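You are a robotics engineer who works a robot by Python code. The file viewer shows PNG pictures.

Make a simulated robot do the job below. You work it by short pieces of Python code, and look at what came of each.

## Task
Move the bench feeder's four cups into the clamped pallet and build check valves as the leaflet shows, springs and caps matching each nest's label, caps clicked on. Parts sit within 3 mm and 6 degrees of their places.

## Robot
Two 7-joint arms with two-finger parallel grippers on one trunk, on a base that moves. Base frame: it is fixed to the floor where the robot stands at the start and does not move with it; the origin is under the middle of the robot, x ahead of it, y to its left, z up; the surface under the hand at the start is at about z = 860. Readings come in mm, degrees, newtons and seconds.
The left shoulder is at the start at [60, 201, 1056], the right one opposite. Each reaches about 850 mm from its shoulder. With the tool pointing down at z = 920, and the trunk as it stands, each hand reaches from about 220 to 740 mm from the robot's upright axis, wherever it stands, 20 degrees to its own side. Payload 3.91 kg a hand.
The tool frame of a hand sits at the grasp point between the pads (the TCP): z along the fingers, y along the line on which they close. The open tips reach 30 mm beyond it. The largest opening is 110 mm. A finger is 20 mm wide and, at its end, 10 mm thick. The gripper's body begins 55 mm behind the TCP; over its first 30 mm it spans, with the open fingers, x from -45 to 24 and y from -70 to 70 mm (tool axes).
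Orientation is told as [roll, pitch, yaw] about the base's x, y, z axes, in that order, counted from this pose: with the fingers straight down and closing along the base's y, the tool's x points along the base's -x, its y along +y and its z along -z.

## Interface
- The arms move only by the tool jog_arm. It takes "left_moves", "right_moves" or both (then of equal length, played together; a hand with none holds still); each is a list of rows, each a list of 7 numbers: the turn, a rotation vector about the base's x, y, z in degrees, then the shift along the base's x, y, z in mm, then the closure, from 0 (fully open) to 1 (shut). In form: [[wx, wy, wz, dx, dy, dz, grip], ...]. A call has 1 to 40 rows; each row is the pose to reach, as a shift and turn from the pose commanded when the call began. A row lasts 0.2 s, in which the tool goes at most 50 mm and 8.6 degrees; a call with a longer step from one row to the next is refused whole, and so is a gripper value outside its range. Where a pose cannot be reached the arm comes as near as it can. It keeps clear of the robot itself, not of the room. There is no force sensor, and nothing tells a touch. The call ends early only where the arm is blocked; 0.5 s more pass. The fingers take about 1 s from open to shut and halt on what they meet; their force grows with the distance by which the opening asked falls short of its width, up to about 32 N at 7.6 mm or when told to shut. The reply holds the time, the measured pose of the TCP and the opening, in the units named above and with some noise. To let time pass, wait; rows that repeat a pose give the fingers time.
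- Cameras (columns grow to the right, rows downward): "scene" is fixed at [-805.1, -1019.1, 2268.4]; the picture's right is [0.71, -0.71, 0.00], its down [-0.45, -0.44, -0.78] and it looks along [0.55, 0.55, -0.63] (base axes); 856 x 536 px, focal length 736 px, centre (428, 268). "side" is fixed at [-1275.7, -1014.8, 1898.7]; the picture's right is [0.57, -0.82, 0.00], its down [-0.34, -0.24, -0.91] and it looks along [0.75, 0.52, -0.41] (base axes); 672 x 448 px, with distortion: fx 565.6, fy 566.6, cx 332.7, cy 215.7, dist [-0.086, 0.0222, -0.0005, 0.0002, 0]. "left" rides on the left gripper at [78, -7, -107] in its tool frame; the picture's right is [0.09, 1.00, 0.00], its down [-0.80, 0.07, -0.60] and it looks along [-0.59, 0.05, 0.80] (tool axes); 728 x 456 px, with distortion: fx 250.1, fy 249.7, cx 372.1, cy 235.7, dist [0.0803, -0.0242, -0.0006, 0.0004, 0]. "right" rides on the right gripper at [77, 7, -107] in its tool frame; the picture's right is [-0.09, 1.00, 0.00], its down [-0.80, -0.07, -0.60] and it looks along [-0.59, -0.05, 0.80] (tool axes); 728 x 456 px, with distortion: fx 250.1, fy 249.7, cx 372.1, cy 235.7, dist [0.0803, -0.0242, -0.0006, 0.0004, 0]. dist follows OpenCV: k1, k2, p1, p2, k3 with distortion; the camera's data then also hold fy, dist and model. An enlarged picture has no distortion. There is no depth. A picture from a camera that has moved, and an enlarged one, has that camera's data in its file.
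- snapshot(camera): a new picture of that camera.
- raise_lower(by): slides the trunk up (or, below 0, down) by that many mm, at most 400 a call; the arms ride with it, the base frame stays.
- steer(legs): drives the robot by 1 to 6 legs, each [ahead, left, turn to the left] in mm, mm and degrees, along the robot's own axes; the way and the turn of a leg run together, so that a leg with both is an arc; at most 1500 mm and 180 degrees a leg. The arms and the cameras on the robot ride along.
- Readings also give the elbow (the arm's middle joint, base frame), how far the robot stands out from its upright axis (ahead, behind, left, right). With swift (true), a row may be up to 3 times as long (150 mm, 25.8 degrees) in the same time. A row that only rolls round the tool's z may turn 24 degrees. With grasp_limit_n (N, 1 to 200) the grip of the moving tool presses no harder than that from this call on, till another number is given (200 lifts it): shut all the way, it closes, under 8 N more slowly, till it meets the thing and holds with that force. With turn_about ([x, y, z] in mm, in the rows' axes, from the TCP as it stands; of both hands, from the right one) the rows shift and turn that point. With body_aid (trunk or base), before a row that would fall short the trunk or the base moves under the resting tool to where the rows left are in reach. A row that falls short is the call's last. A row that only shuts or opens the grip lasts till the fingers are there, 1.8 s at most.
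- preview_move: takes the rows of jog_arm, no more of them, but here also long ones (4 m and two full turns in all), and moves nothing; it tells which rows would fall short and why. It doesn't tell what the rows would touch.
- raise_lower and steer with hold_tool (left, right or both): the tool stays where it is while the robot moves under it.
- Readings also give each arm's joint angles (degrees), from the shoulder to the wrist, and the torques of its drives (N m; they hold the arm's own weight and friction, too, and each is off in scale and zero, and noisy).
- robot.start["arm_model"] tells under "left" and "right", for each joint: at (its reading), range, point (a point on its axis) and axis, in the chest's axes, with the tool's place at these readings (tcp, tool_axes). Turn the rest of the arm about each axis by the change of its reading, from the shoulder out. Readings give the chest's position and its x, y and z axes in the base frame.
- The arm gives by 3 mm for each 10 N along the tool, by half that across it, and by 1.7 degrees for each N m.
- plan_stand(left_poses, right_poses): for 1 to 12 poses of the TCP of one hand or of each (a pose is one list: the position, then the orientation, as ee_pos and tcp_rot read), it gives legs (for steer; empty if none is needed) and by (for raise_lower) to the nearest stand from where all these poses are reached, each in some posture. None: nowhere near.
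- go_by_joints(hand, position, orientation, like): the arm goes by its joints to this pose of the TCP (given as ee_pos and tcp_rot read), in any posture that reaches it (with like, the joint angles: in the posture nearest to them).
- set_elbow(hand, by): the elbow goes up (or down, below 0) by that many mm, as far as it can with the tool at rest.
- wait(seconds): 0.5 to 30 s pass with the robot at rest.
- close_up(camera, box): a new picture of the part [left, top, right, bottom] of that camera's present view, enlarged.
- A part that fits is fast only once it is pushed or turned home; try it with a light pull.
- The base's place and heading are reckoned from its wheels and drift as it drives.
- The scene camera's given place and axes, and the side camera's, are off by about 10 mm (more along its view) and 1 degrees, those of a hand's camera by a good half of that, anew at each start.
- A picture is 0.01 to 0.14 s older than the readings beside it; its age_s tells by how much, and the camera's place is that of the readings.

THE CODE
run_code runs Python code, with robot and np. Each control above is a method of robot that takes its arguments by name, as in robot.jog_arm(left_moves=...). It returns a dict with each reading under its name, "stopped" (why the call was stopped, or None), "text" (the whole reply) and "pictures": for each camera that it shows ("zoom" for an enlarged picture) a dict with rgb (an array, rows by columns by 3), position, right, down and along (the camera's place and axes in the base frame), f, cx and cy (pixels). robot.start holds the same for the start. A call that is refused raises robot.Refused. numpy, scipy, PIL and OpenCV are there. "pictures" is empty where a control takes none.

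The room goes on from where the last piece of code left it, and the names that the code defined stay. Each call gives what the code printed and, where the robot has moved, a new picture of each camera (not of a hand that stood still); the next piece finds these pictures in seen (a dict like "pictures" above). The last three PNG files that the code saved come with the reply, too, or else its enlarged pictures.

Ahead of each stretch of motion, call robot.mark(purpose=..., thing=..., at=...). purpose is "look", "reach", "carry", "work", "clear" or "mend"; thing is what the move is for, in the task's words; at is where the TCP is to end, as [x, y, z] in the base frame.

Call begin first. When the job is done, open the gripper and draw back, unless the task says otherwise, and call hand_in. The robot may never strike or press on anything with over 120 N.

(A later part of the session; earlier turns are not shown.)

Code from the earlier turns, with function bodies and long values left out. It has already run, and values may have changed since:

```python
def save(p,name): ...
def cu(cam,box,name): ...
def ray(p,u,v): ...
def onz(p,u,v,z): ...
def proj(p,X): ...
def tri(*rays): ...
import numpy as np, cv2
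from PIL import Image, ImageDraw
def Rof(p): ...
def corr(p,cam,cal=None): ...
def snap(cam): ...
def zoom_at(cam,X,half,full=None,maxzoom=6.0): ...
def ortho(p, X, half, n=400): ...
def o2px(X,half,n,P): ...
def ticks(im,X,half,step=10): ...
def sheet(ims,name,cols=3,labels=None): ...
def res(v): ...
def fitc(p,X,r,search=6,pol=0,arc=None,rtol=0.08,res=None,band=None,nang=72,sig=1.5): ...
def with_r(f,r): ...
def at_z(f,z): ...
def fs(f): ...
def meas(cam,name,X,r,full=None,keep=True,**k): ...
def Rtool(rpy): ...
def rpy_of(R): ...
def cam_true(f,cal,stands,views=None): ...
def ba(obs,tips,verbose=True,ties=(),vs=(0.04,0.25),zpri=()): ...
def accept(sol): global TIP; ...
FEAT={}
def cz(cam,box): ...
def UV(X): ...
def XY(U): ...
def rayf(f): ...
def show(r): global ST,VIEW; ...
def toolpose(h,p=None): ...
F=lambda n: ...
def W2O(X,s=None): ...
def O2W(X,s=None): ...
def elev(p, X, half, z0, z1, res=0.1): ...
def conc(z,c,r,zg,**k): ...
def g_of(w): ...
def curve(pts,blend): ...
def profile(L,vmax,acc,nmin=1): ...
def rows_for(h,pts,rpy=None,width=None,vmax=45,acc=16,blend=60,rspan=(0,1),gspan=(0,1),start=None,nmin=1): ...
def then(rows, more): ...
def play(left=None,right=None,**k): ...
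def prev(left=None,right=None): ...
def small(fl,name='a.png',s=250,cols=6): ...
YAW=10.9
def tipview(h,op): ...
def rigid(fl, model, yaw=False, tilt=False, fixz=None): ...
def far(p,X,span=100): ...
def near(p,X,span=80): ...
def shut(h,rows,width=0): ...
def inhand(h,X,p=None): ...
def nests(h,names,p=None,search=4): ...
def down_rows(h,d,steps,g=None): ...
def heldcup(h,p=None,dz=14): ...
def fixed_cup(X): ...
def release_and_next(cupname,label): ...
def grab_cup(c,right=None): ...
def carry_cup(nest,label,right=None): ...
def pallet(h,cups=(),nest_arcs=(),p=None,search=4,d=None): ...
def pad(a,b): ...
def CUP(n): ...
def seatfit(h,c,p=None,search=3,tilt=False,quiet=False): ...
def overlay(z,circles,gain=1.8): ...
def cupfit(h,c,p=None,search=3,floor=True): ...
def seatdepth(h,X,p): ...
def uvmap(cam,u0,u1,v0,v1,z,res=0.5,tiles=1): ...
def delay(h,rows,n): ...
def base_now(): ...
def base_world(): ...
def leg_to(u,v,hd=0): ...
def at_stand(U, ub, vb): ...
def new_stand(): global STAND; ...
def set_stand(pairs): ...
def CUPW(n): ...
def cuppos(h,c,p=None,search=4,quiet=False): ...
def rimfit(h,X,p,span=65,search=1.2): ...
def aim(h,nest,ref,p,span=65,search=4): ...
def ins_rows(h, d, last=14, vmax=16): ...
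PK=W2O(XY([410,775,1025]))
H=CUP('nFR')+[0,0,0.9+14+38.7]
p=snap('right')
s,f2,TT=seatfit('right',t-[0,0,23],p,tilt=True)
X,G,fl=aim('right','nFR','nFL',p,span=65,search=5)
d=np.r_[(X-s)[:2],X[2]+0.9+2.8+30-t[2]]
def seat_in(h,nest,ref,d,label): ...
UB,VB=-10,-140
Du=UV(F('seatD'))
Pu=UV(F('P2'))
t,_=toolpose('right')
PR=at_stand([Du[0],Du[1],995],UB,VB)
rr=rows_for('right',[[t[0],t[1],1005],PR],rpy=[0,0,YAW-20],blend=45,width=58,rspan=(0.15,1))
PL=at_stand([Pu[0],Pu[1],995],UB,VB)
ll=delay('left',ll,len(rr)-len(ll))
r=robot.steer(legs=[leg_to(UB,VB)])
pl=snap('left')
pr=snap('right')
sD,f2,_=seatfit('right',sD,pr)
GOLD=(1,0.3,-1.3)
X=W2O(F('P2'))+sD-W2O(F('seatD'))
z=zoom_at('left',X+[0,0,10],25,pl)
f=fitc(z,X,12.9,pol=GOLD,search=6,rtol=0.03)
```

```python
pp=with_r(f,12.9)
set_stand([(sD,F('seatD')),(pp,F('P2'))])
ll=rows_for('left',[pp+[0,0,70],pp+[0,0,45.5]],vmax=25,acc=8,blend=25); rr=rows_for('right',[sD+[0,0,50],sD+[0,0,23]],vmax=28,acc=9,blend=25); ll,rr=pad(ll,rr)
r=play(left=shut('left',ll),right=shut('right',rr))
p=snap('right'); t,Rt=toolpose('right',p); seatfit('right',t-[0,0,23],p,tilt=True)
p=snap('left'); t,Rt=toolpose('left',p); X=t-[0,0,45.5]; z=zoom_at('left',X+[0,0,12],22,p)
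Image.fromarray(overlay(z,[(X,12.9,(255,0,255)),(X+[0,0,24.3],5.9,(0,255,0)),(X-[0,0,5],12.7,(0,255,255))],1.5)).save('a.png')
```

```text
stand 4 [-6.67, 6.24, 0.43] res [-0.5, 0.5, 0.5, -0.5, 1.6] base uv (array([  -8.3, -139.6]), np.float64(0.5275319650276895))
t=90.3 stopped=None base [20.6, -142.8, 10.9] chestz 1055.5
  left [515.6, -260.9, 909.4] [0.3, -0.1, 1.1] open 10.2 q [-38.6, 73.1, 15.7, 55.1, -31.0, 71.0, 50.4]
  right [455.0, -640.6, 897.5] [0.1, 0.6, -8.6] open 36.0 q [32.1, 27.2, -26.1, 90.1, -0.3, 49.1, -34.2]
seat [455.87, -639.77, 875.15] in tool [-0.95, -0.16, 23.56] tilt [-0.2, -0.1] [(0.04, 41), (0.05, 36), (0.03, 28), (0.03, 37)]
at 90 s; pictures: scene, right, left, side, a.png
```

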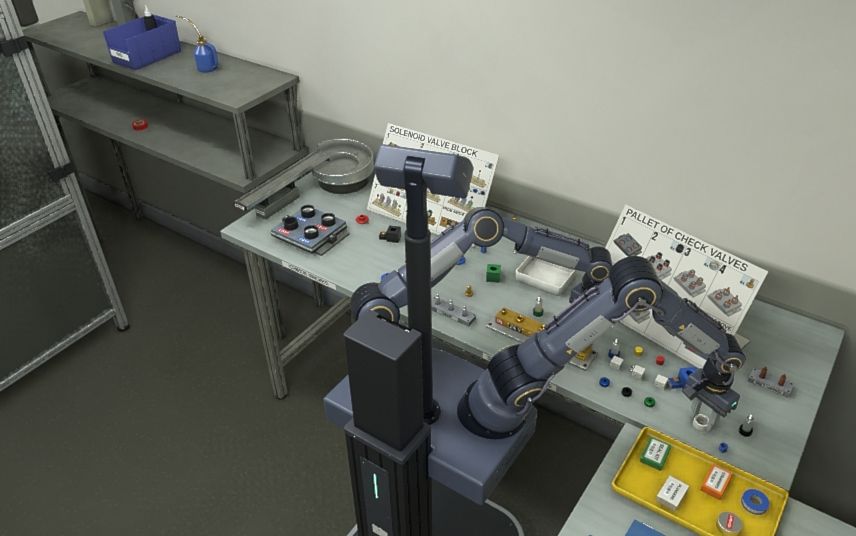

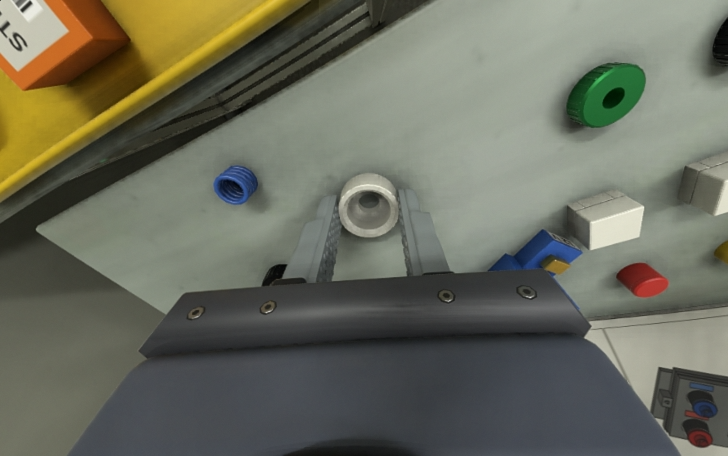

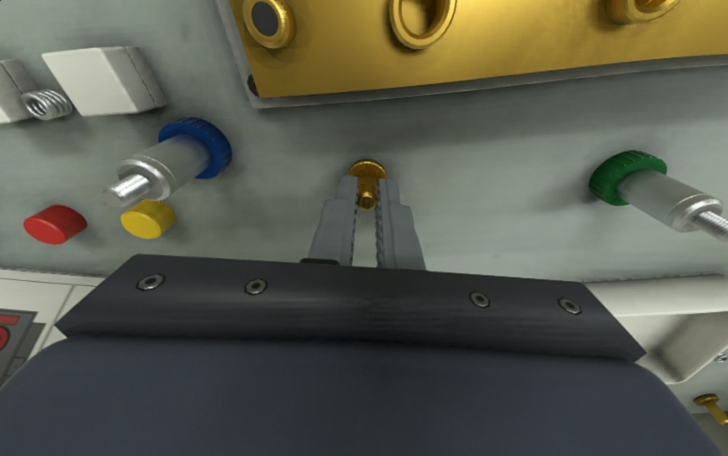

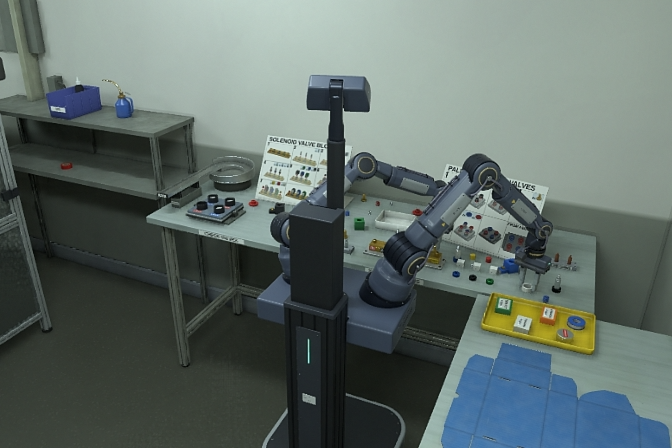

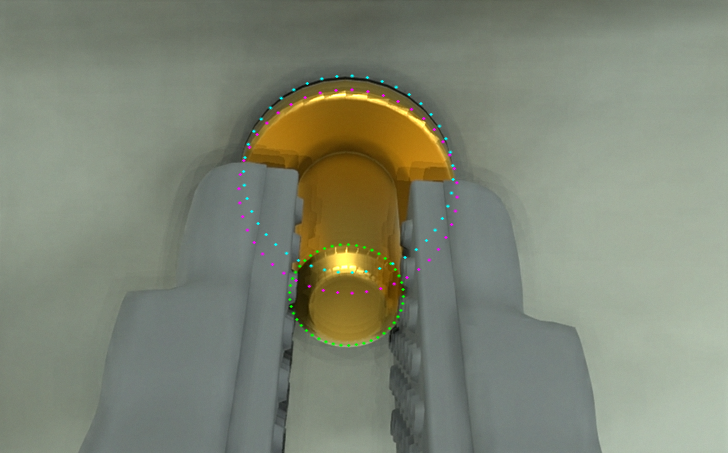

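```python
UB,VB=-10,390
t,_=toolpose('left'); PL=at_stand([410,845,1040],UB,VB)
ll=rows_for('left',[[t[0],t[1],1010],PL],rpy=[0,0,YAW],blend=45,rspan=(0.2,1))
t,_=toolpose('right'); U=UV(CUPW('nFL')); PR=at_stand([U[0],U[1],995],UB,VB)
rr=rows_for('right',[[t[0],t[1],1005],PR],rpy=[0,0,YAW],blend=45,rspan=(0.2,1))
prev(left=ll,right=rr)
robot.mark(purpose='carry',thing='fourth seat and first poppet to the pallet',at=(CUPW('nFL')+[0,0,34]).tolist())
play(left=ll,right=rr)
r=robot.steer(legs=[leg_to(UB,VB)]); show(r); new_stand()
p=snap('right'); t,Rt=toolpose('right',p); s,f2,_=seatfit('right',t-[0,0,23.5],p,tilt=True)
X,fl=cuppos('right',CUP('nFR'),p,search=12); set_stand([(X,CUPW('nFR'))])
X,G,fl=aim('right','nFL','nFR',p,span=105)
d=np.r_[(X-s)[:2],X[2]+0.9+2.3+30-t[2]]; print(d)
small(fl+f2)
```

```text
preview: every row is in reach
t=96.0 stopped=None base [20.6, -142.8, 10.9] chestz 1055.6
  left [345.6, 384.1, 1038.0] [0.3, -0.2, 10.8] open 10.2 q [26.2, 15.0, 0.8, 86.7, -19.5, 70.1, -20.3]
  right [338.7, 191.5, 994.6] [-0.1, -0.3, 11.0] open 36.0 q [-53.5, 66.5, 9.3, 54.5, -19.7, 77.6, 65.8]
t=99.3 stopped=None base [-79.1, 385.0, 10.6] chestz 1056.5
  left [250.8, 907.5, 1038.6] [0.1, -0.2, 10.4] open 10.2 q [26.2, 15.0, 0.8, 86.7, -19.5, 70.1, -20.3]
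  right [239.7, 714.7, 995.4] [-0.2, -0.2, 10.6] open 36.0 q [-53.5, 66.5, 9.3, 54.6, -19.7, 77.5, 65.8]
seat [242.19, 714.92, 971.7] in tool [-0.8, -0.14, 23.25] tilt [-0.3, -0.9] [(0.04, 45), (0.08, 37), (0.03, 32), (0.03, 25)]
cup [257.18, 630.79, 916.57] rms 0.06 n 61
stand 5 [-2.9, -1.22, 0.43] res [0.0, 0.0, 0.0] base uv (array([ -9. , 389.5]), np.float64(0.2275319650276888))
cup [257.19, 630.78, 916.57] rms 0.04 n 62
rim C=[241.11, 717.97, 917.5] r=22.88 rms=0.04 n=28
target by neighbour [241.08, 717.28, 916.6] diff [0.03, 0.69, 0.0]
[ -1.1   3.1 -45.2]
at 99 s; pictures: scene, right, left, side, a.png
```

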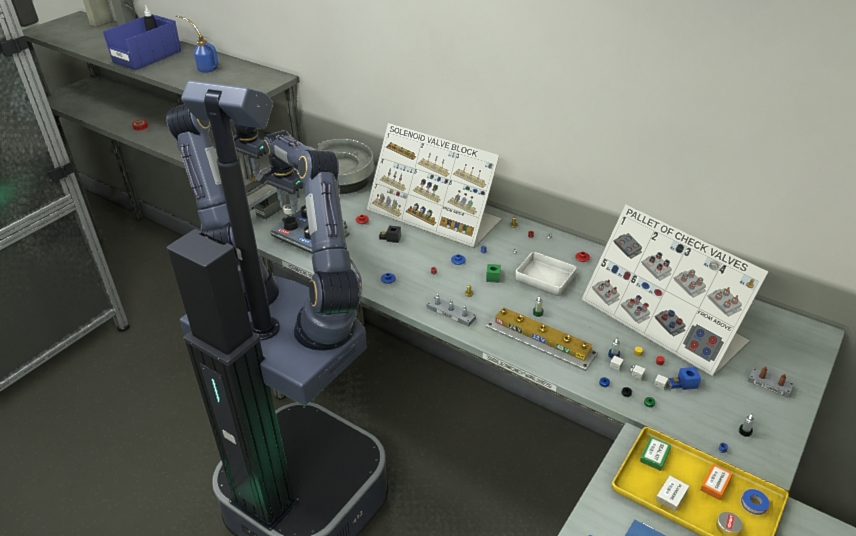

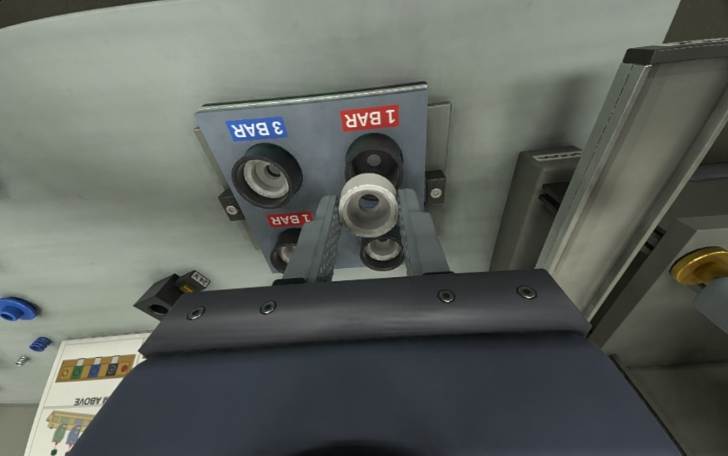

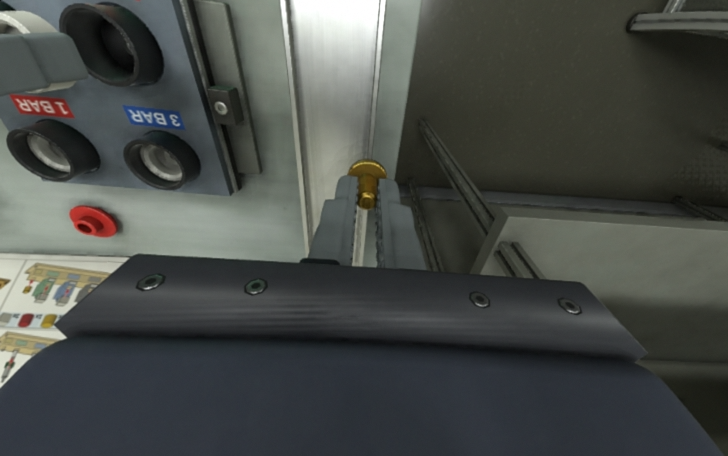

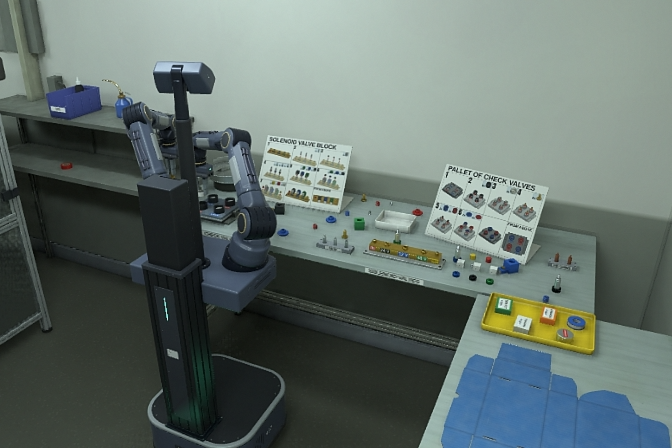

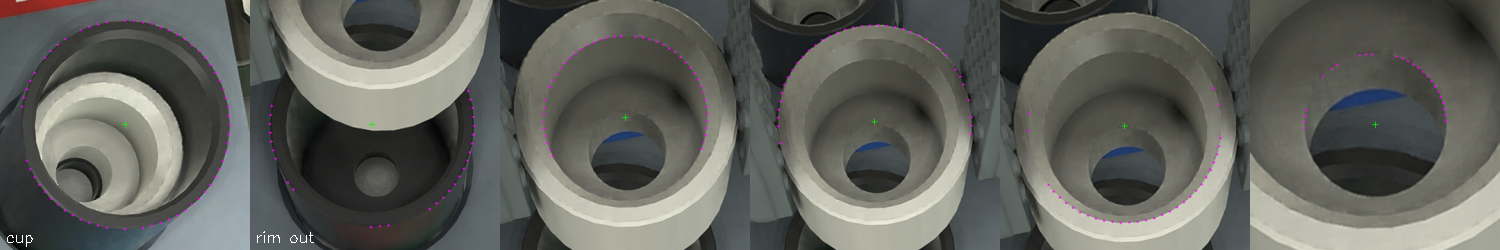

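```python
d[0]-=0.3
seat_in('right','nFL','nFR',d,'fourth seat in its cup')
```

```text
t=101.6 stopped=None base [-79.1, 384.9, 10.6] chestz 1056.5
  left [250.9, 907.1, 1038.8] [0.1, -0.2, 10.4] open 10.2 q [26.2, 15.0, 0.8, 86.7, -19.5, 70.1, -20.3]
  right [237.5, 718.0, 950.0] [-0.1, -0.2, 10.6] open 36.0 q [-53.1, 69.6, 8.5, 57.4, -20.1, 71.6, 66.7]
seat [240.6, 718.19, 927.81] in tool [-0.83, -0.15, 23.28] tilt [-0.2, -1.0] [(0.04, 37), (0.09, 37), (0.03, 36), (0.03, 28)]
cup [257.35, 631.03, 917.48] rms 0.07 n 55
rim C=[240.69, 718.26, 918.4] r=22.88 rms=0.03 n=16
target by neighbour [241.25, 717.52, 917.5] diff [-0.56, 0.73, 0.0]
seat-cup [-0.1 -0.1 10.3] cup in tool [-0.9 -0.1 33.6]
t=103.2 stopped=None base [-79.1, 384.9, 10.6] chestz 1056.5
  left [250.9, 907.1, 1038.8] [0.2, -0.2, 10.4] open 10.2 q [26.2, 15.0, 0.8, 86.7, -19.5, 70.1, -20.3]
  right [237.4, 717.5, 950.2] [-0.2, -0.2, 10.6] open 56.0 q [-53.0, 69.5, 8.5, 57.4, -20.1, 71.7, 66.6]
cup [241.33, 719.09, 917.09] rms 0.07 n 69
cup in tool [-1.9  1.1 34.2]
seat top below cup ref: 10.4 (side offset 0.2) r 13.57
at 103 s; pictures: scene, right, side, a.png
```

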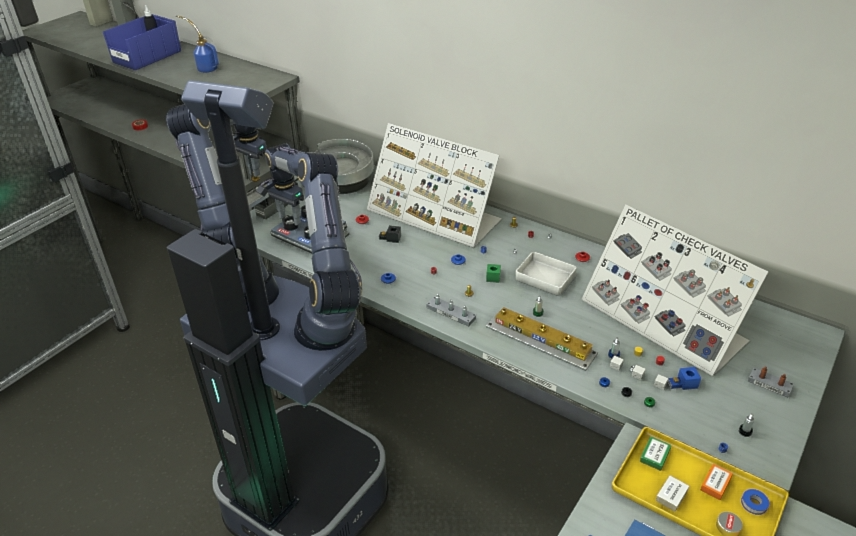

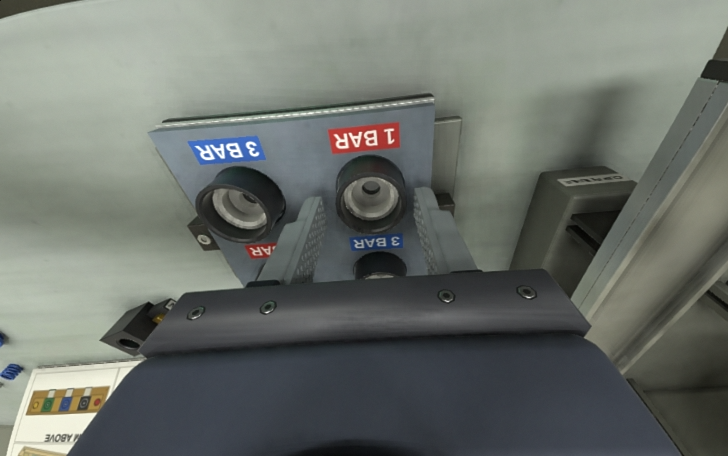

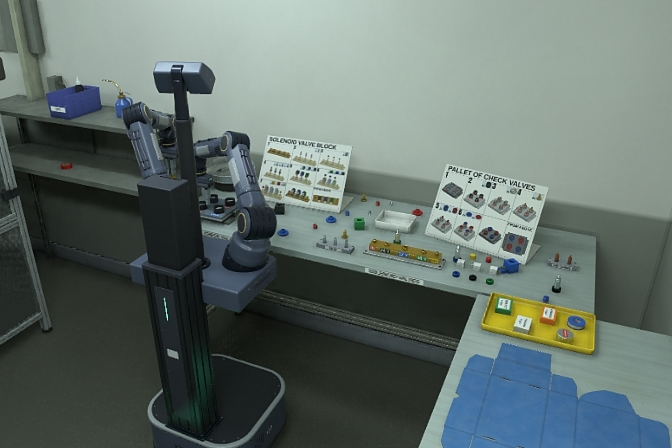

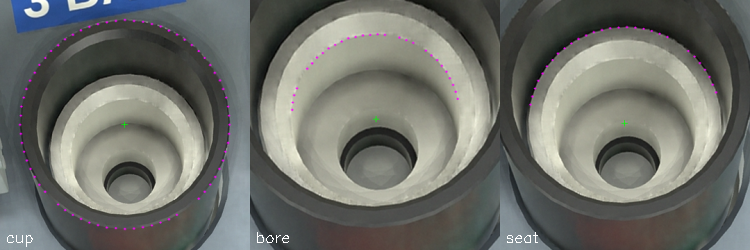

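```python
t,_=toolpose('right'); X1=W2O(F('P1'))
rr=rows_for('right',[[t[0],t[1],1000],X1+[0,0,130],X1+[0,0,85]],rpy=[0,0,YAW],blend=[45,40],width=36,gspan=(0.2,0.7))
t,_=toolpose('left'); H=CUP('nBL')+[0,0,0.9+12+50.5]
ll=rows_for('left',[[H[0],H[1],t[2]],H],rpy=[0,0,YAW],blend=50); ll=delay('left',ll,5)
prev(left=ll,right=rr)
robot.mark(purpose='carry',thing='first poppet to the back-left cup',at=(H-[0,0,30]).tolist())
play(left=ll,right=rr)
src13=r'''
def popfit(h,X,p,search=3,held=True,tilt=True):
    X=np.array(X,float); z=zoom_at(h,X+[0,0,12],22+max(0,search-3),p)
    if held:
        f1=fitc(z,X-[0,0,3.4],12.9,pol=GOLD,search=search,rtol=0.0,arc=near(p,X,75)); f1['name']='disc'
        f2=fitc(z,X+[0,0,24.3],5.9,pol=0,search=search,rtol=0.0,arc=far(p,X,60)); f2['name']='stem'
        return f1,f2,z
'''
exec(src13)
p=snap('left'); t,Rt=toolpose('left',p)
X,G,fl=aim('left','nBL','nBR',p,span=100)
Xp=t-[0,0,45.5]; z=zoom_at('left',Xp,30,p)
Image.fromarray(overlay(z,[(Xp,12.9,(255,0,255)),(Xp+[0,0,24.3],5.9,(0,255,0)),(Xp-[0,0,5],12.7,(0,255,255)),(X+[0,0,.9],22.88,(255,255,0)),(X-[0,0,12.6],13.6,(255,0,0))],1.3)).save('a.png')
print('d',X-Xp)
```

```text
preview: every row is in reach
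t=108.2 stopped=None base [-79.1, 384.9, 10.6] chestz 1057.3
  left [320.9, 732.7, 980.4] [0.1, -0.1, 10.7] open 10.2 q [7.2, 22.7, 5.8, 99.7, -26.2, 59.5, 12.1]
  right [424.0, 98.4, 947.3] [0.1, 0.1, 10.7] open 36.3 q [12.9, 23.1, -7.8, 98.2, -19.6, 53.5, -9.1]
cup [337.83, 646.29, 915.63] rms 0.04 n 60
rim C=[321.2, 734.11, 916.55] r=22.88 rms=0.05 n=26
target by neighbour [321.74, 732.88, 915.65] diff [-0.54, 1.23, 0.0]
d [  0.7   1.8 -18.6]
at 108 s; pictures: scene, right, left, side, a.png
```

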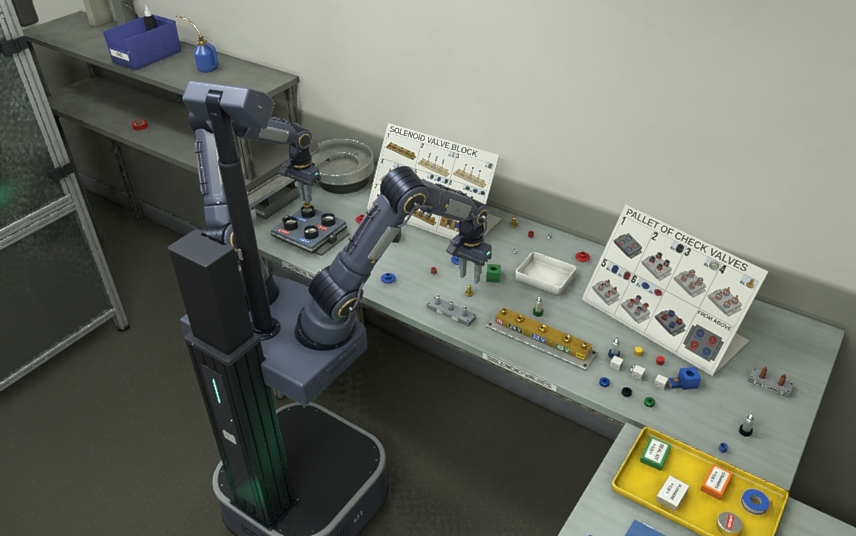

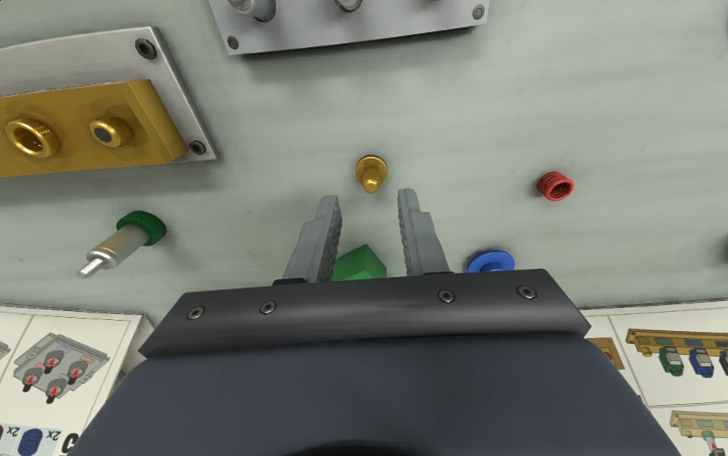

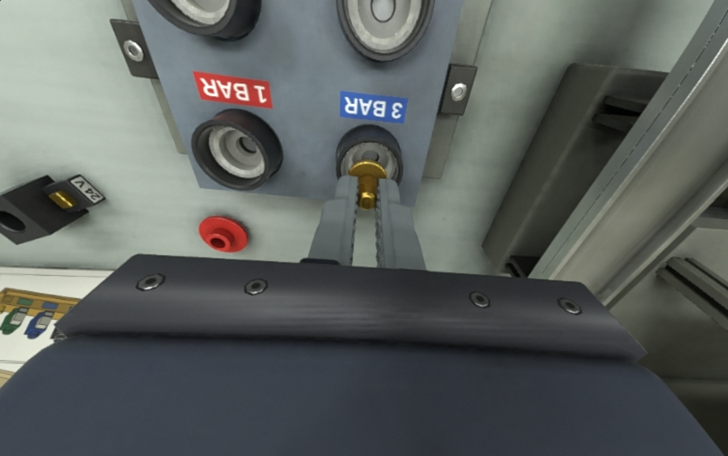

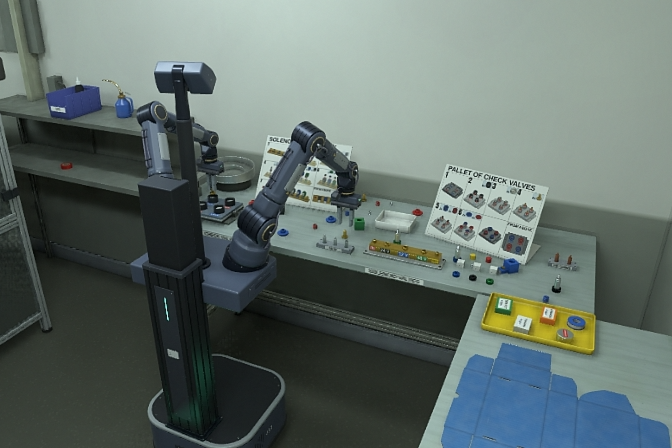

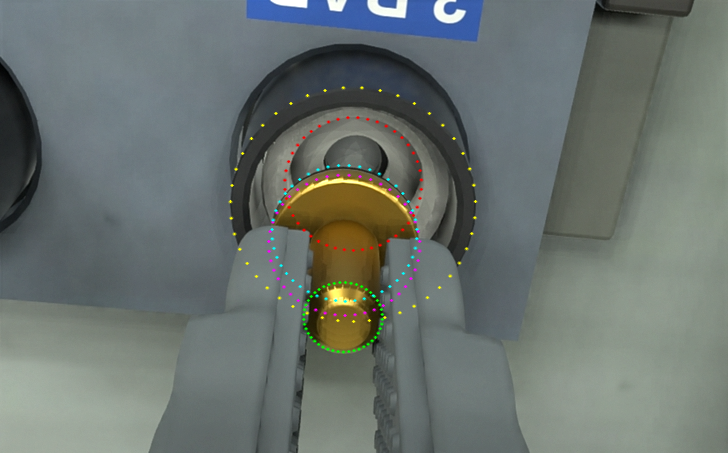

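```python
def popfind(h,X,p,search=6):
    z=zoom_at(h,X+[0,0,10],25,p); f=fitc(z,X,12.9,pol=GOLD,search=search,rtol=0.03); f['name']='poppet'; c=with_r(f,12.9); print('poppet',fs(f),c,'in tool',inhand(h,c,p)); return c,f
pr=snap('right'); pp,f=popfind('right',W2O(F('P1')),pr)
assert abs(pp[2]-863.7)<2.5
d=np.r_[(X-Xp)[:2]+[-0.3,0],X[2]+0.9+2.3+30-t[2]]; print(d)
ll=ins_rows('left',d,last=16); rr=rows_for('right',[pp+[0,0,45.5]],vmax=14,acc=5)
robot.mark(purpose='carry',thing='first poppet into its seat',at=(t+d).tolist())
r=play(left=ll,right=rr)
p=snap('left'); t,Rt=toolpose('left',p); X,G,fl=aim('left','nBL','nBR',p,span=70); print('cup in tool',inhand('left',X,p))
save(zoom_at('left',X,30,p),'a.png')
```

```text
poppet C=[424.17, 99.93, 863.9] r=12.87 rms=0.04 n=56 [424.4  99.9 863.4] in tool [-0.6  1.1 84.1]
[  0.4   1.8 -30.9]
t=110.1 stopped=None base [-79.1, 384.9, 10.6] chestz 1057.3
  left [321.5, 733.9, 950.5] [0.1, 0.0, 10.7] open 10.2 q [8.0, 25.6, 4.7, 101.5, -27.5, 54.7, 12.8]
  right [425.3, 100.4, 908.9] [0.1, 0.1, 10.7] open 36.3 q [13.9, 27.4, -8.4, 99.9, -20.2, 47.3, -8.4]
cup [339.37, 646.47, 915.87] rms 0.06 n 61
rim C=[322.76, 734.25, 916.79] r=22.88 rms=0.04 n=18
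target by neighbour [323.27, 733.06, 915.89] diff [-0.52, 1.2, 0.0]
cup in tool [-0.3 -0.3 33.6]
at 110 s; pictures: scene, right, left, side, a.png
```

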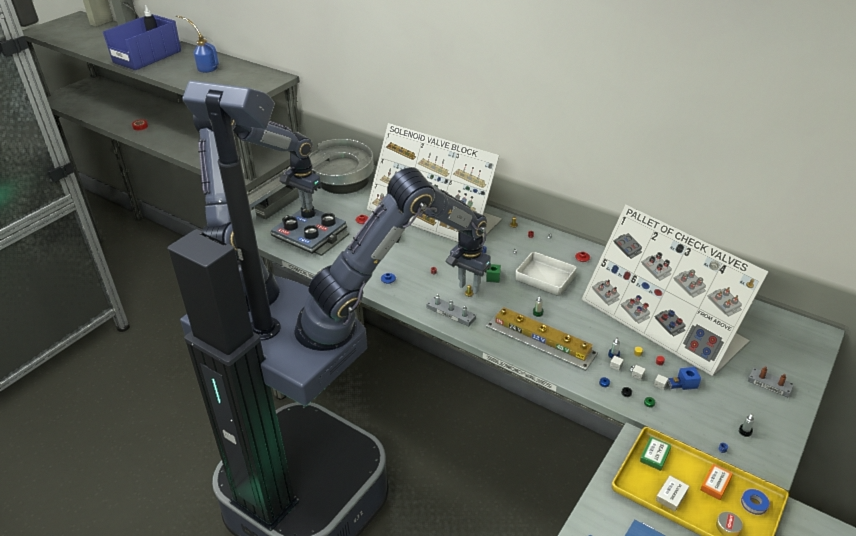

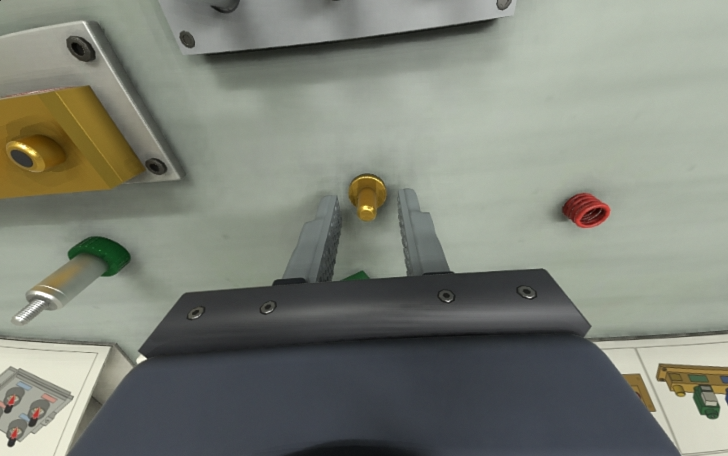

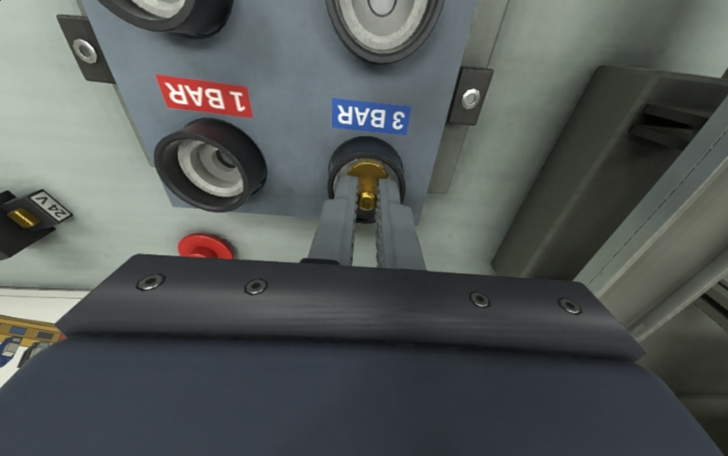

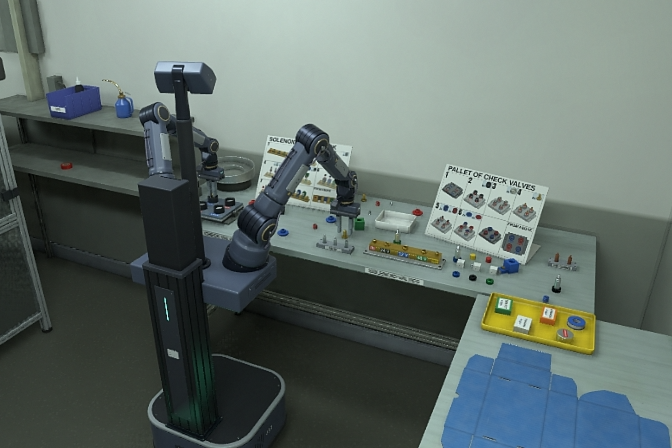

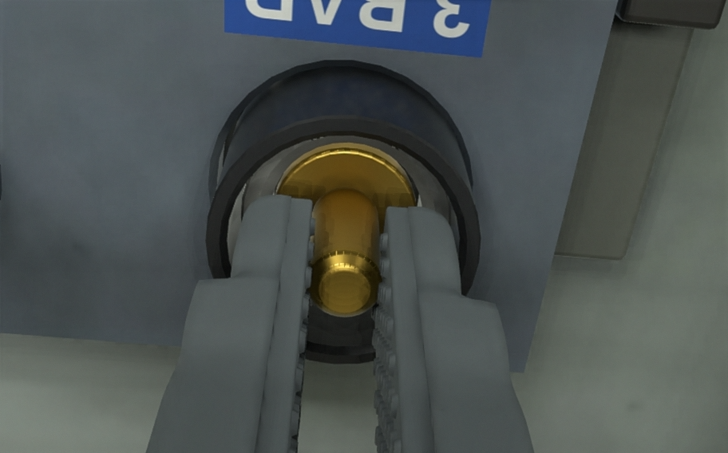

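```python
robot.mark(purpose='clear',thing='first poppet in its seat',at=t.tolist())
r=play(left=[[0,0,0,0,0,0,g_of(36)]],right=[[0,0,0,0,0,0,1]])
def popcheck(h,nest,ref,p=None,name='a.png'):
    p=p or snap(h); X,G,fl=aim(h,nest,ref,p,span=85); z=zoom_at(h,X,26,p)
    Xp=X+[0,0,-17.3]
    f2=fitc(z,Xp+[0,0,24.3],5.9,pol=GOLD,search=3,rtol=0.02,arc=far(p,X,100)); f1=fitc(z,Xp,12.9,pol=GOLD,search=2,rtol=0.02,arc=far(p,X,110))
    print('stem',fs(f2),'rel',np.round(f2['C']-X,1),'disc',fs(f1),'rel',np.round(f1['C']-X,1))
    im=overlay(z,[(Xp,12.9,(255,0,255)),(Xp+[0,0,24.3],5.9,(0,255,0)),(X+[0,0,.9],22.88,(255,255,0))],1.2)
    sheet([im,cv2.resize(f2['vis'],(226,226)),cv2.resize(f1['vis'],(226,226))][:1],name,1)
popcheck('left','nBL','nBR')
```

```text
t=111.1 stopped=None base [-79.1, 384.9, 10.6] chestz 1057.3
  left [323.0, 735.1, 949.4] [0.1, 0.0, 10.7] open 35.4 q [8.0, 25.7, 4.7, 101.3, -27.5, 54.8, 12.7]
  right [424.7, 99.7, 908.6] [0.1, 0.2, 10.7] open 10.6 q [14.0, 27.4, -8.4, 99.6, -20.1, 47.6, -8.5]
cup [339.53, 647.56, 916.47] rms 0.05 n 60
rim C=[322.76, 735.14, 917.39] r=22.88 rms=0.05 n=19
target by neighbour [323.44, 734.15, 916.49] diff [-0.68, 0.99, 0.0]
stem C=[323.77, 734.97, 923.49] r=5.95 rms=0.03 n=31 rel [ 1.  -0.2  7. ] disc C=[323.85, 735.03, 899.19] r=12.87 rms=0.04 n=31 rel [  1.1  -0.1 -17.3]
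at 111 s; pictures: scene, right, left, side, a.png
```

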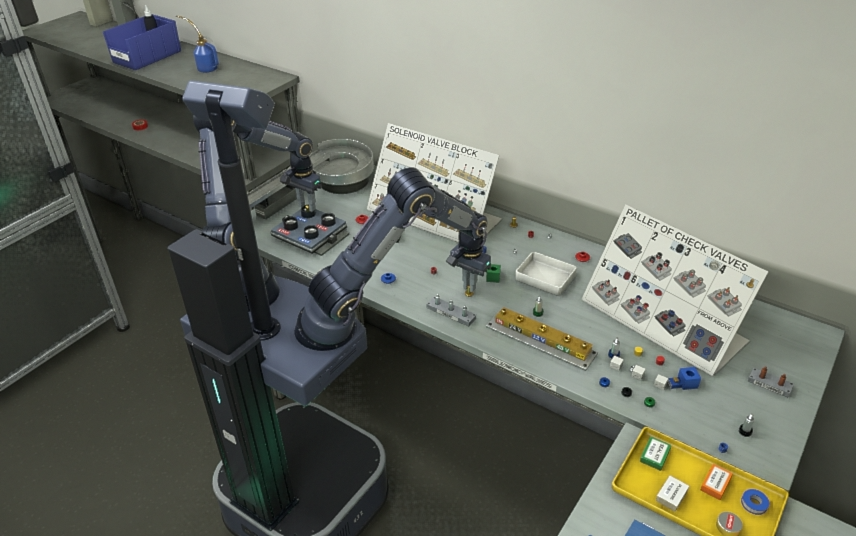

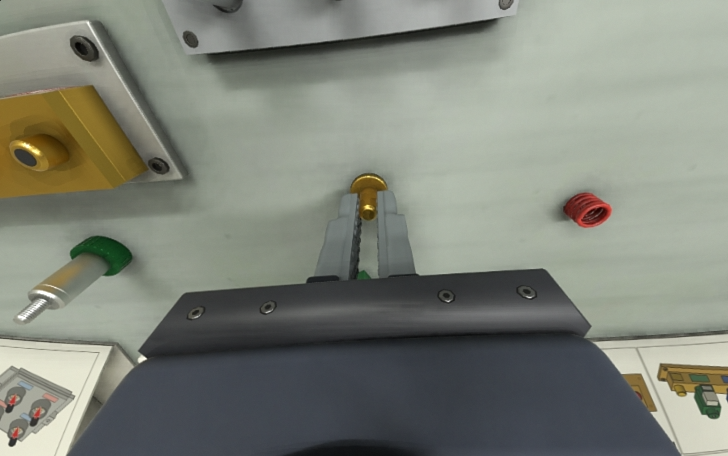

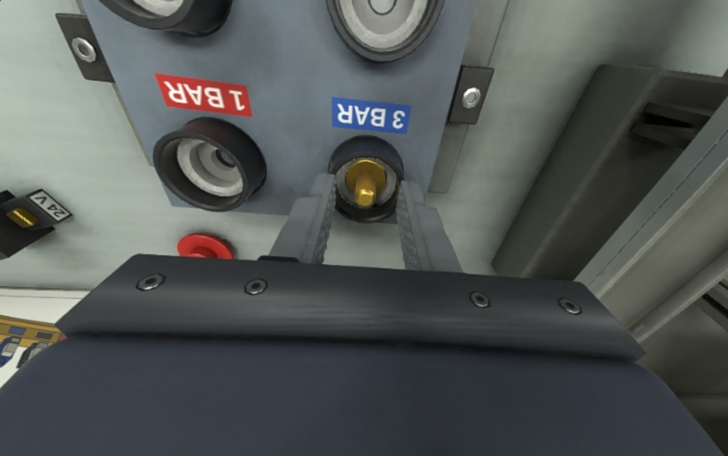

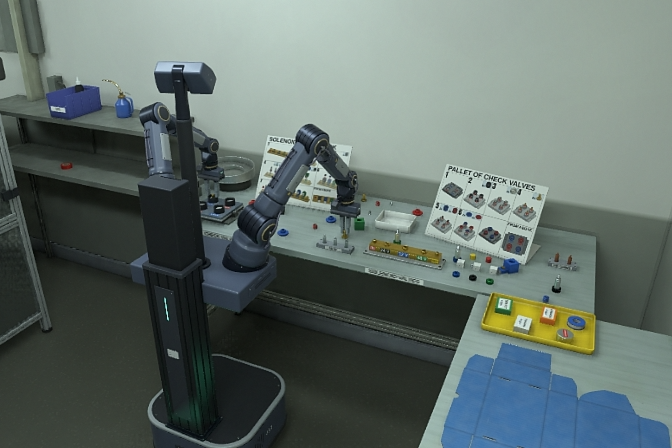

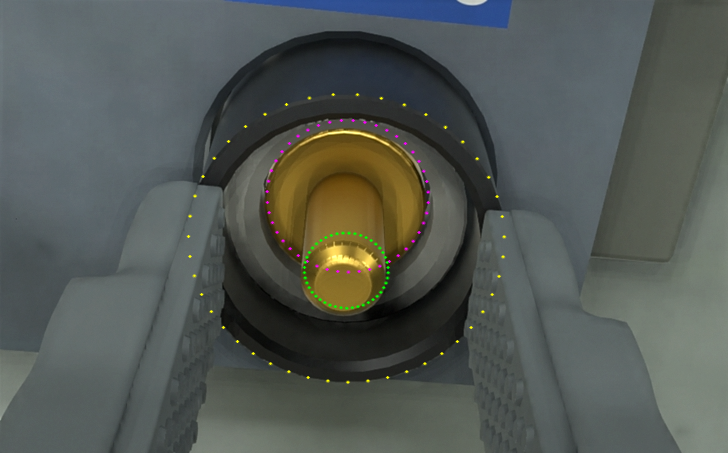

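```python
t,_=toolpose('left'); PK=W2O(XY([400,760,1025]))
ll=rows_for('left',[[t[0],t[1],1025],PK],blend=45)
t,_=toolpose('right'); H=CUP('nBR')+[0,0,0.9+12+50.5]
rr=rows_for('right',[[t[0],t[1],1010],[H[0],H[1],1010],H],rpy=[0,0,YAW],blend=[60,30])
prev(left=ll,right=rr)
robot.mark(purpose='carry',thing='second poppet to the back-right cup',at=(H-[0,0,30]).tolist())
play(left=ll,right=rr)
p=snap('right'); t,Rt=toolpose('right',p)
X,G,fl=aim('right','nBR','nBL',p,span=100)
def popheld(h,p,X,guess=None,name='a.png'):
    t,Rt=toolpose(h,p); Xp=t-[0,0,45.5] if guess is None else guess; z=zoom_at(h,Xp,30,p)
    f2=fitc(z,Xp+[0,0,24.3],5.9,pol=GOLD,search=2.5,rtol=0.0,arc=far(p,Xp,60)); f1=fitc(z,Xp-[0,0,3.6],12.9,pol=GOLD,search=2.5,rtol=0.0,arc=near(p,Xp,70))
    print('held stem',np.round(f2['C']-Xp,2).tolist(),'disc',np.round(f1['C']-Xp,2).tolist(),f2['rms'],f1['rms'])
    D=f1['C']+[0,0,3.6]
    Image.fromarray(overlay(z,[(D-[0,0,3.6],12.9,(255,0,255)),(f2['C'],5.9,(0,255,0)),(X+[0,0,.9],22.88,(255,255,0))],1.3)).save(name)
    return D,f2['C']
D,S=popheld('right',p,X); print('d',X-D)
```

```text
preview: every row is in reach
t=115.6 stopped=None base [-79.1, 384.9, 10.6] chestz 1055.6
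  left [256.1, 821.0, 1025.0] [0.1, 0.0, 10.7] open 35.4 q [17.1, 11.3, 1.9, 99.3, -21.9, 65.4, -6.5]
  right [338.9, 644.8, 980.2] [0.1, -0.2, 11.3] open 10.6 q [-42.6, 62.2, 6.1, 60.0, -20.1, 73.5, 53.8]
cup [324.16, 733.63, 916.54] rms 0.05 n 62
rim C=[340.79, 646.0, 917.42] r=22.88 rms=0.04 n=26
target by neighbour [340.26, 647.04, 916.52] diff [0.54, -1.04, 0.0]
held stem [-0.56, -0.25, 24.3] disc [1.04, -0.13, -3.6] 0.02928670929793774 0.13343379827395105
d [ -1.1   0.2 -18.4]
at 116 s; pictures: scene, right, left, side, a.png
```

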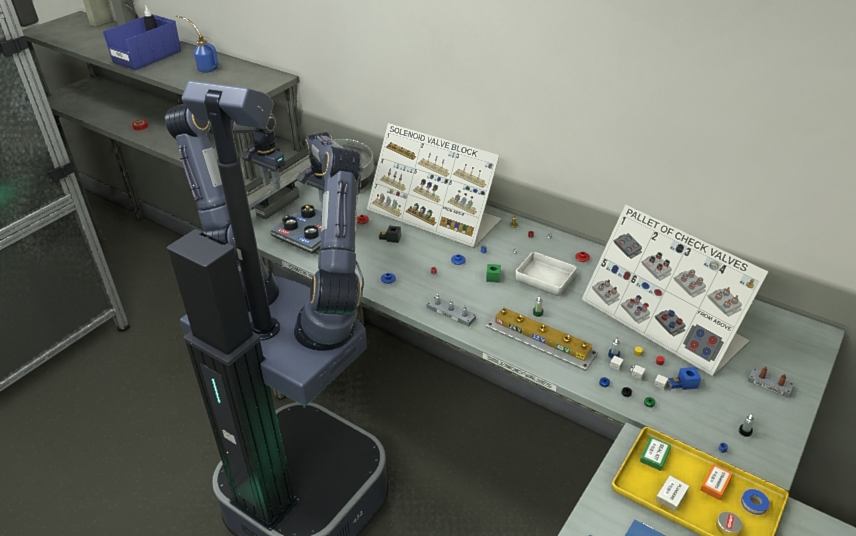

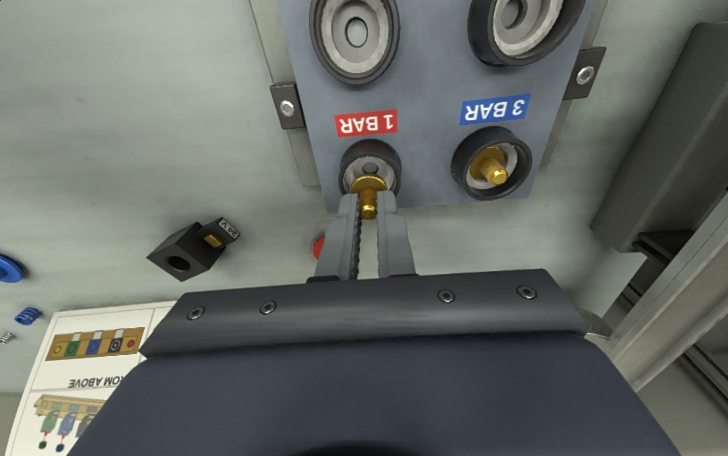

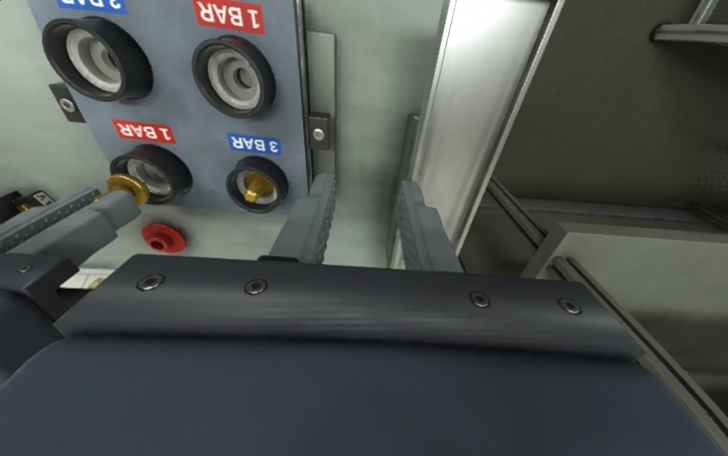

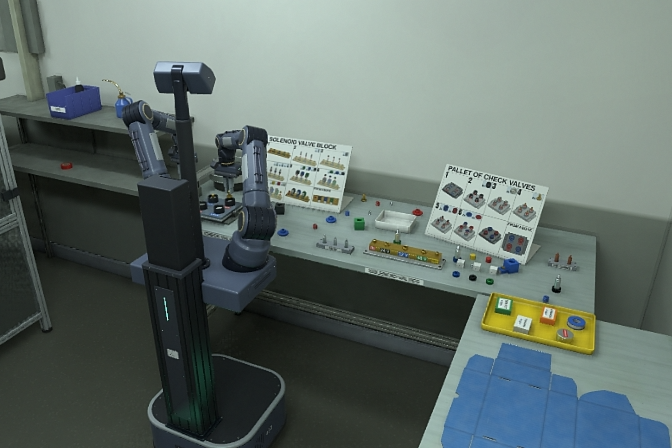

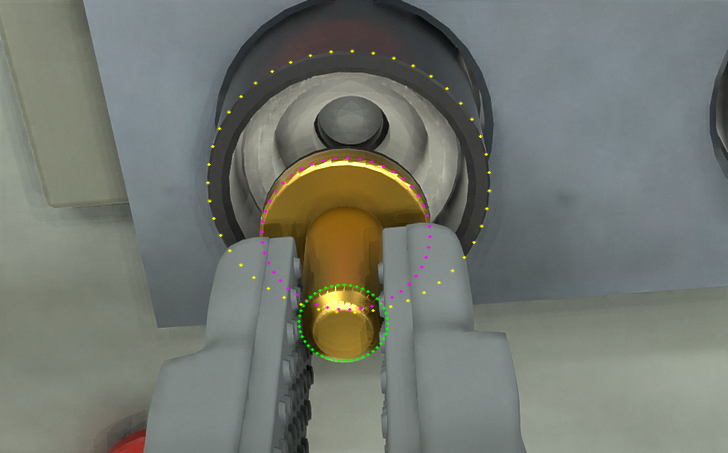

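```python
d=np.r_[(X-S)[:2]-[0.1,0],X[2]+0.9+2.0+30-t[2]]; print(d)
r=play(right=ins_rows('right',d,last=16))
p=snap('right'); t,Rt=toolpose('right',p); X,G,fl=aim('right','nBR','nBL',p,span=70); e=inhand('right',X,p); print('cup in tool',e)
assert e[2]<35 and np.linalg.norm(e[:2])<2
robot.mark(purpose='clear',thing='second poppet in its seat',at=t.tolist())
r=play(right=[[0,0,0,0,0,0,g_of(36)]])
popcheck('right','nBR','nBL')
```

```text
[  0.4   0.3 -31. ]
t=117.3 stopped=None base [-79.1, 384.9, 10.6] chestz 1055.6
  left [256.1, 821.1, 1025.0] [0.1, 0.0, 10.7] open 35.4 q [17.1, 11.3, 1.9, 99.3, -21.9, 65.4, -6.5]
  right [340.0, 645.6, 948.4] [0.0, -0.1, 11.3] open 10.6 q [-42.0, 64.3, 5.5, 62.1, -20.4, 69.4, 54.2]
cup [324.23, 734.54, 916.67] rms 0.05 n 59
rim C=[340.71, 646.87, 917.55] r=22.88 rms=0.04 n=23
target by neighbour [340.33, 647.95, 916.65] diff [0.39, -1.08, 0.0]
cup in tool [ 0.7  0.4 32.3]
t=118.3 stopped=None base [-79.1, 384.9, 10.6] chestz 1055.6
  left [256.0, 821.1, 1024.9] [0.1, 0.0, 10.7] open 35.4 q [17.1, 11.4, 1.9, 99.2, -21.9, 65.4, -6.5]
  right [338.7, 645.9, 949.6] [0.0, -0.1, 11.3] open 35.2 q [-42.0, 64.3, 5.5, 61.9, -20.4, 69.6, 54.2]
cup [323.79, 735.22, 916.24] rms 0.04 n 60
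rim C=[341.18, 647.79, 917.12] r=22.88 rms=0.05 n=24
target by neighbour [339.88, 648.63, 916.22] diff [1.3, -0.84, 0.0]
stem C=[341.36, 647.4, 923.22] r=5.95 rms=0.03 n=31 rel [ 0.2 -0.4  7. ] disc C=[341.36, 647.4, 898.92] r=12.90 rms=0.04 n=32 rel [  0.2  -0.4 -17.3]
at 118 s; pictures: scene, right, side, a.png
```

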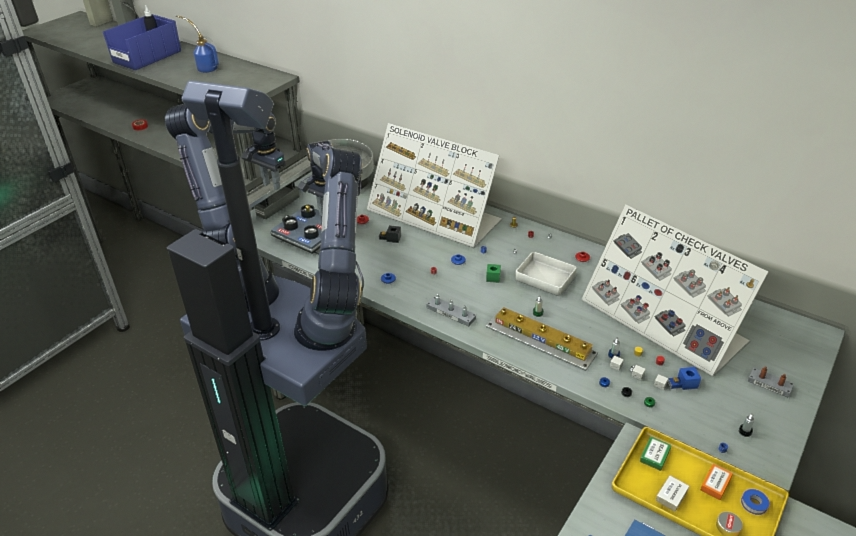

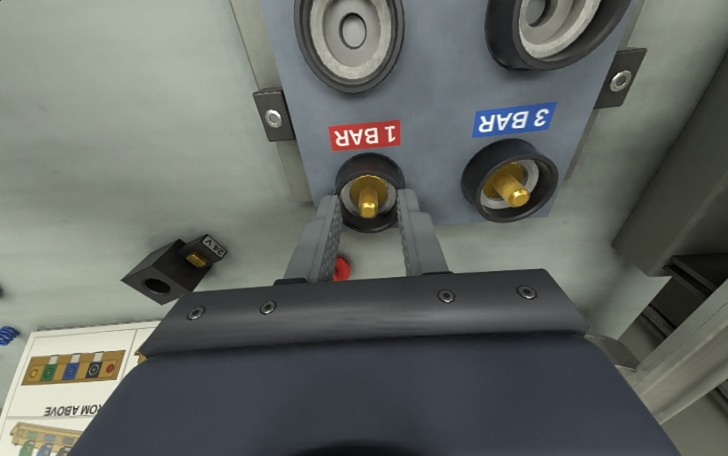

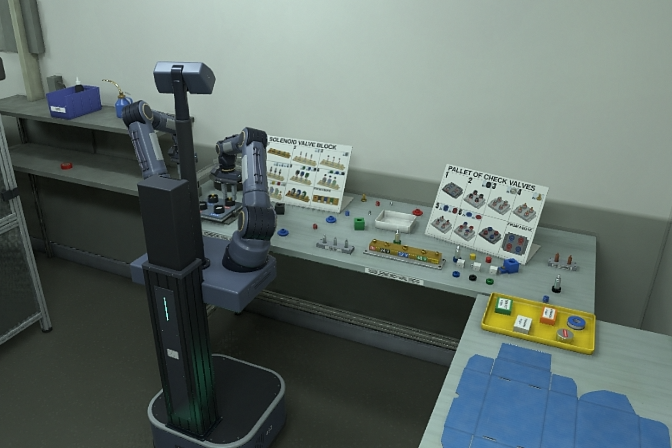

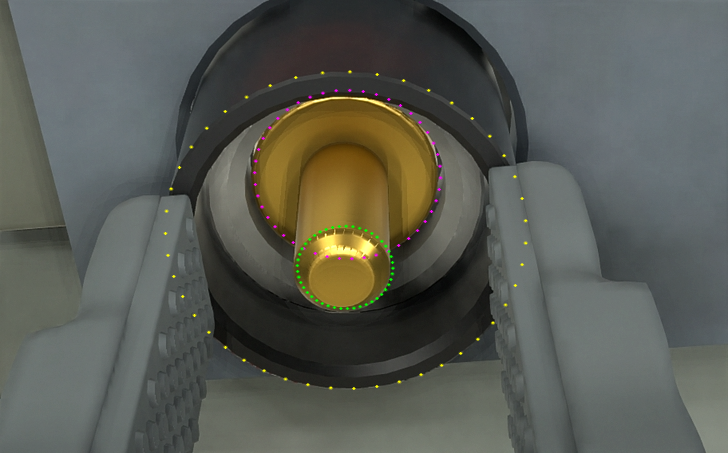

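```python
a=cz('scene',[570,185,790,395]); b=cz('side',[410,150,570,280])
L2={}
for n,s1,s2 in [('TL',(289,50),(184,49)),('TR',(654,222),(538,129)),('BL',(177,293),(108,291)),('BR',(513,487),(457,399)),('RR',(605,398),(510,329))]:
    X,e=tri(ray(a,s1[0]+.5,s1[1]+.5),ray(b,s2[0]+.5,s2[1]+.5)); L2[n]=UV(X); print(n,UV(X),np.round(e,1),'on table',UV(onz(a,*s1,860)))
a=cz('scene',[355,110,525,260]); b=cz('side',[250,125,370,220]); sheet([a['rgb'],b['rgb']],'a.png',2)
c1=cz('scene',[0,170,260,330]); c2=cz('right',[0,290,200,456]); sheet([c1['rgb'],c2['rgb']],'b.png',2)
s1=cz('scene',[240,95,380,235]); s2=cz('side',[120,90,280,220]); sheet([np.clip(s1['rgb']*1.5,0,255).astype(np.uint8),np.clip(s2['rgb']*1.5,0,255).astype(np.uint8)],'c.png',2)
```

```text
TL [ 735.5 -303.1 1121.8] [0.2 0.2] on table [1129.3 -177.7  860. ]
TR [ 646.6 -712.  1121.8] [0.9 0.9] on table [1019.5 -681.9  860. ]
BL [ 595.3 -269.4  855.6] [0.6 0.6] on table [ 591.1 -269.7  860. ]
BR [ 515.4 -681.3  849.3] [1.2 1.2] on table [ 504.8 -680.7  860. ]
RR [ 684.2 -720.3  861.2] [0.6 0.6] on table [ 685.9 -720.1  860. ]
at 118 s; pictures: a.png, b.png, c.png
```

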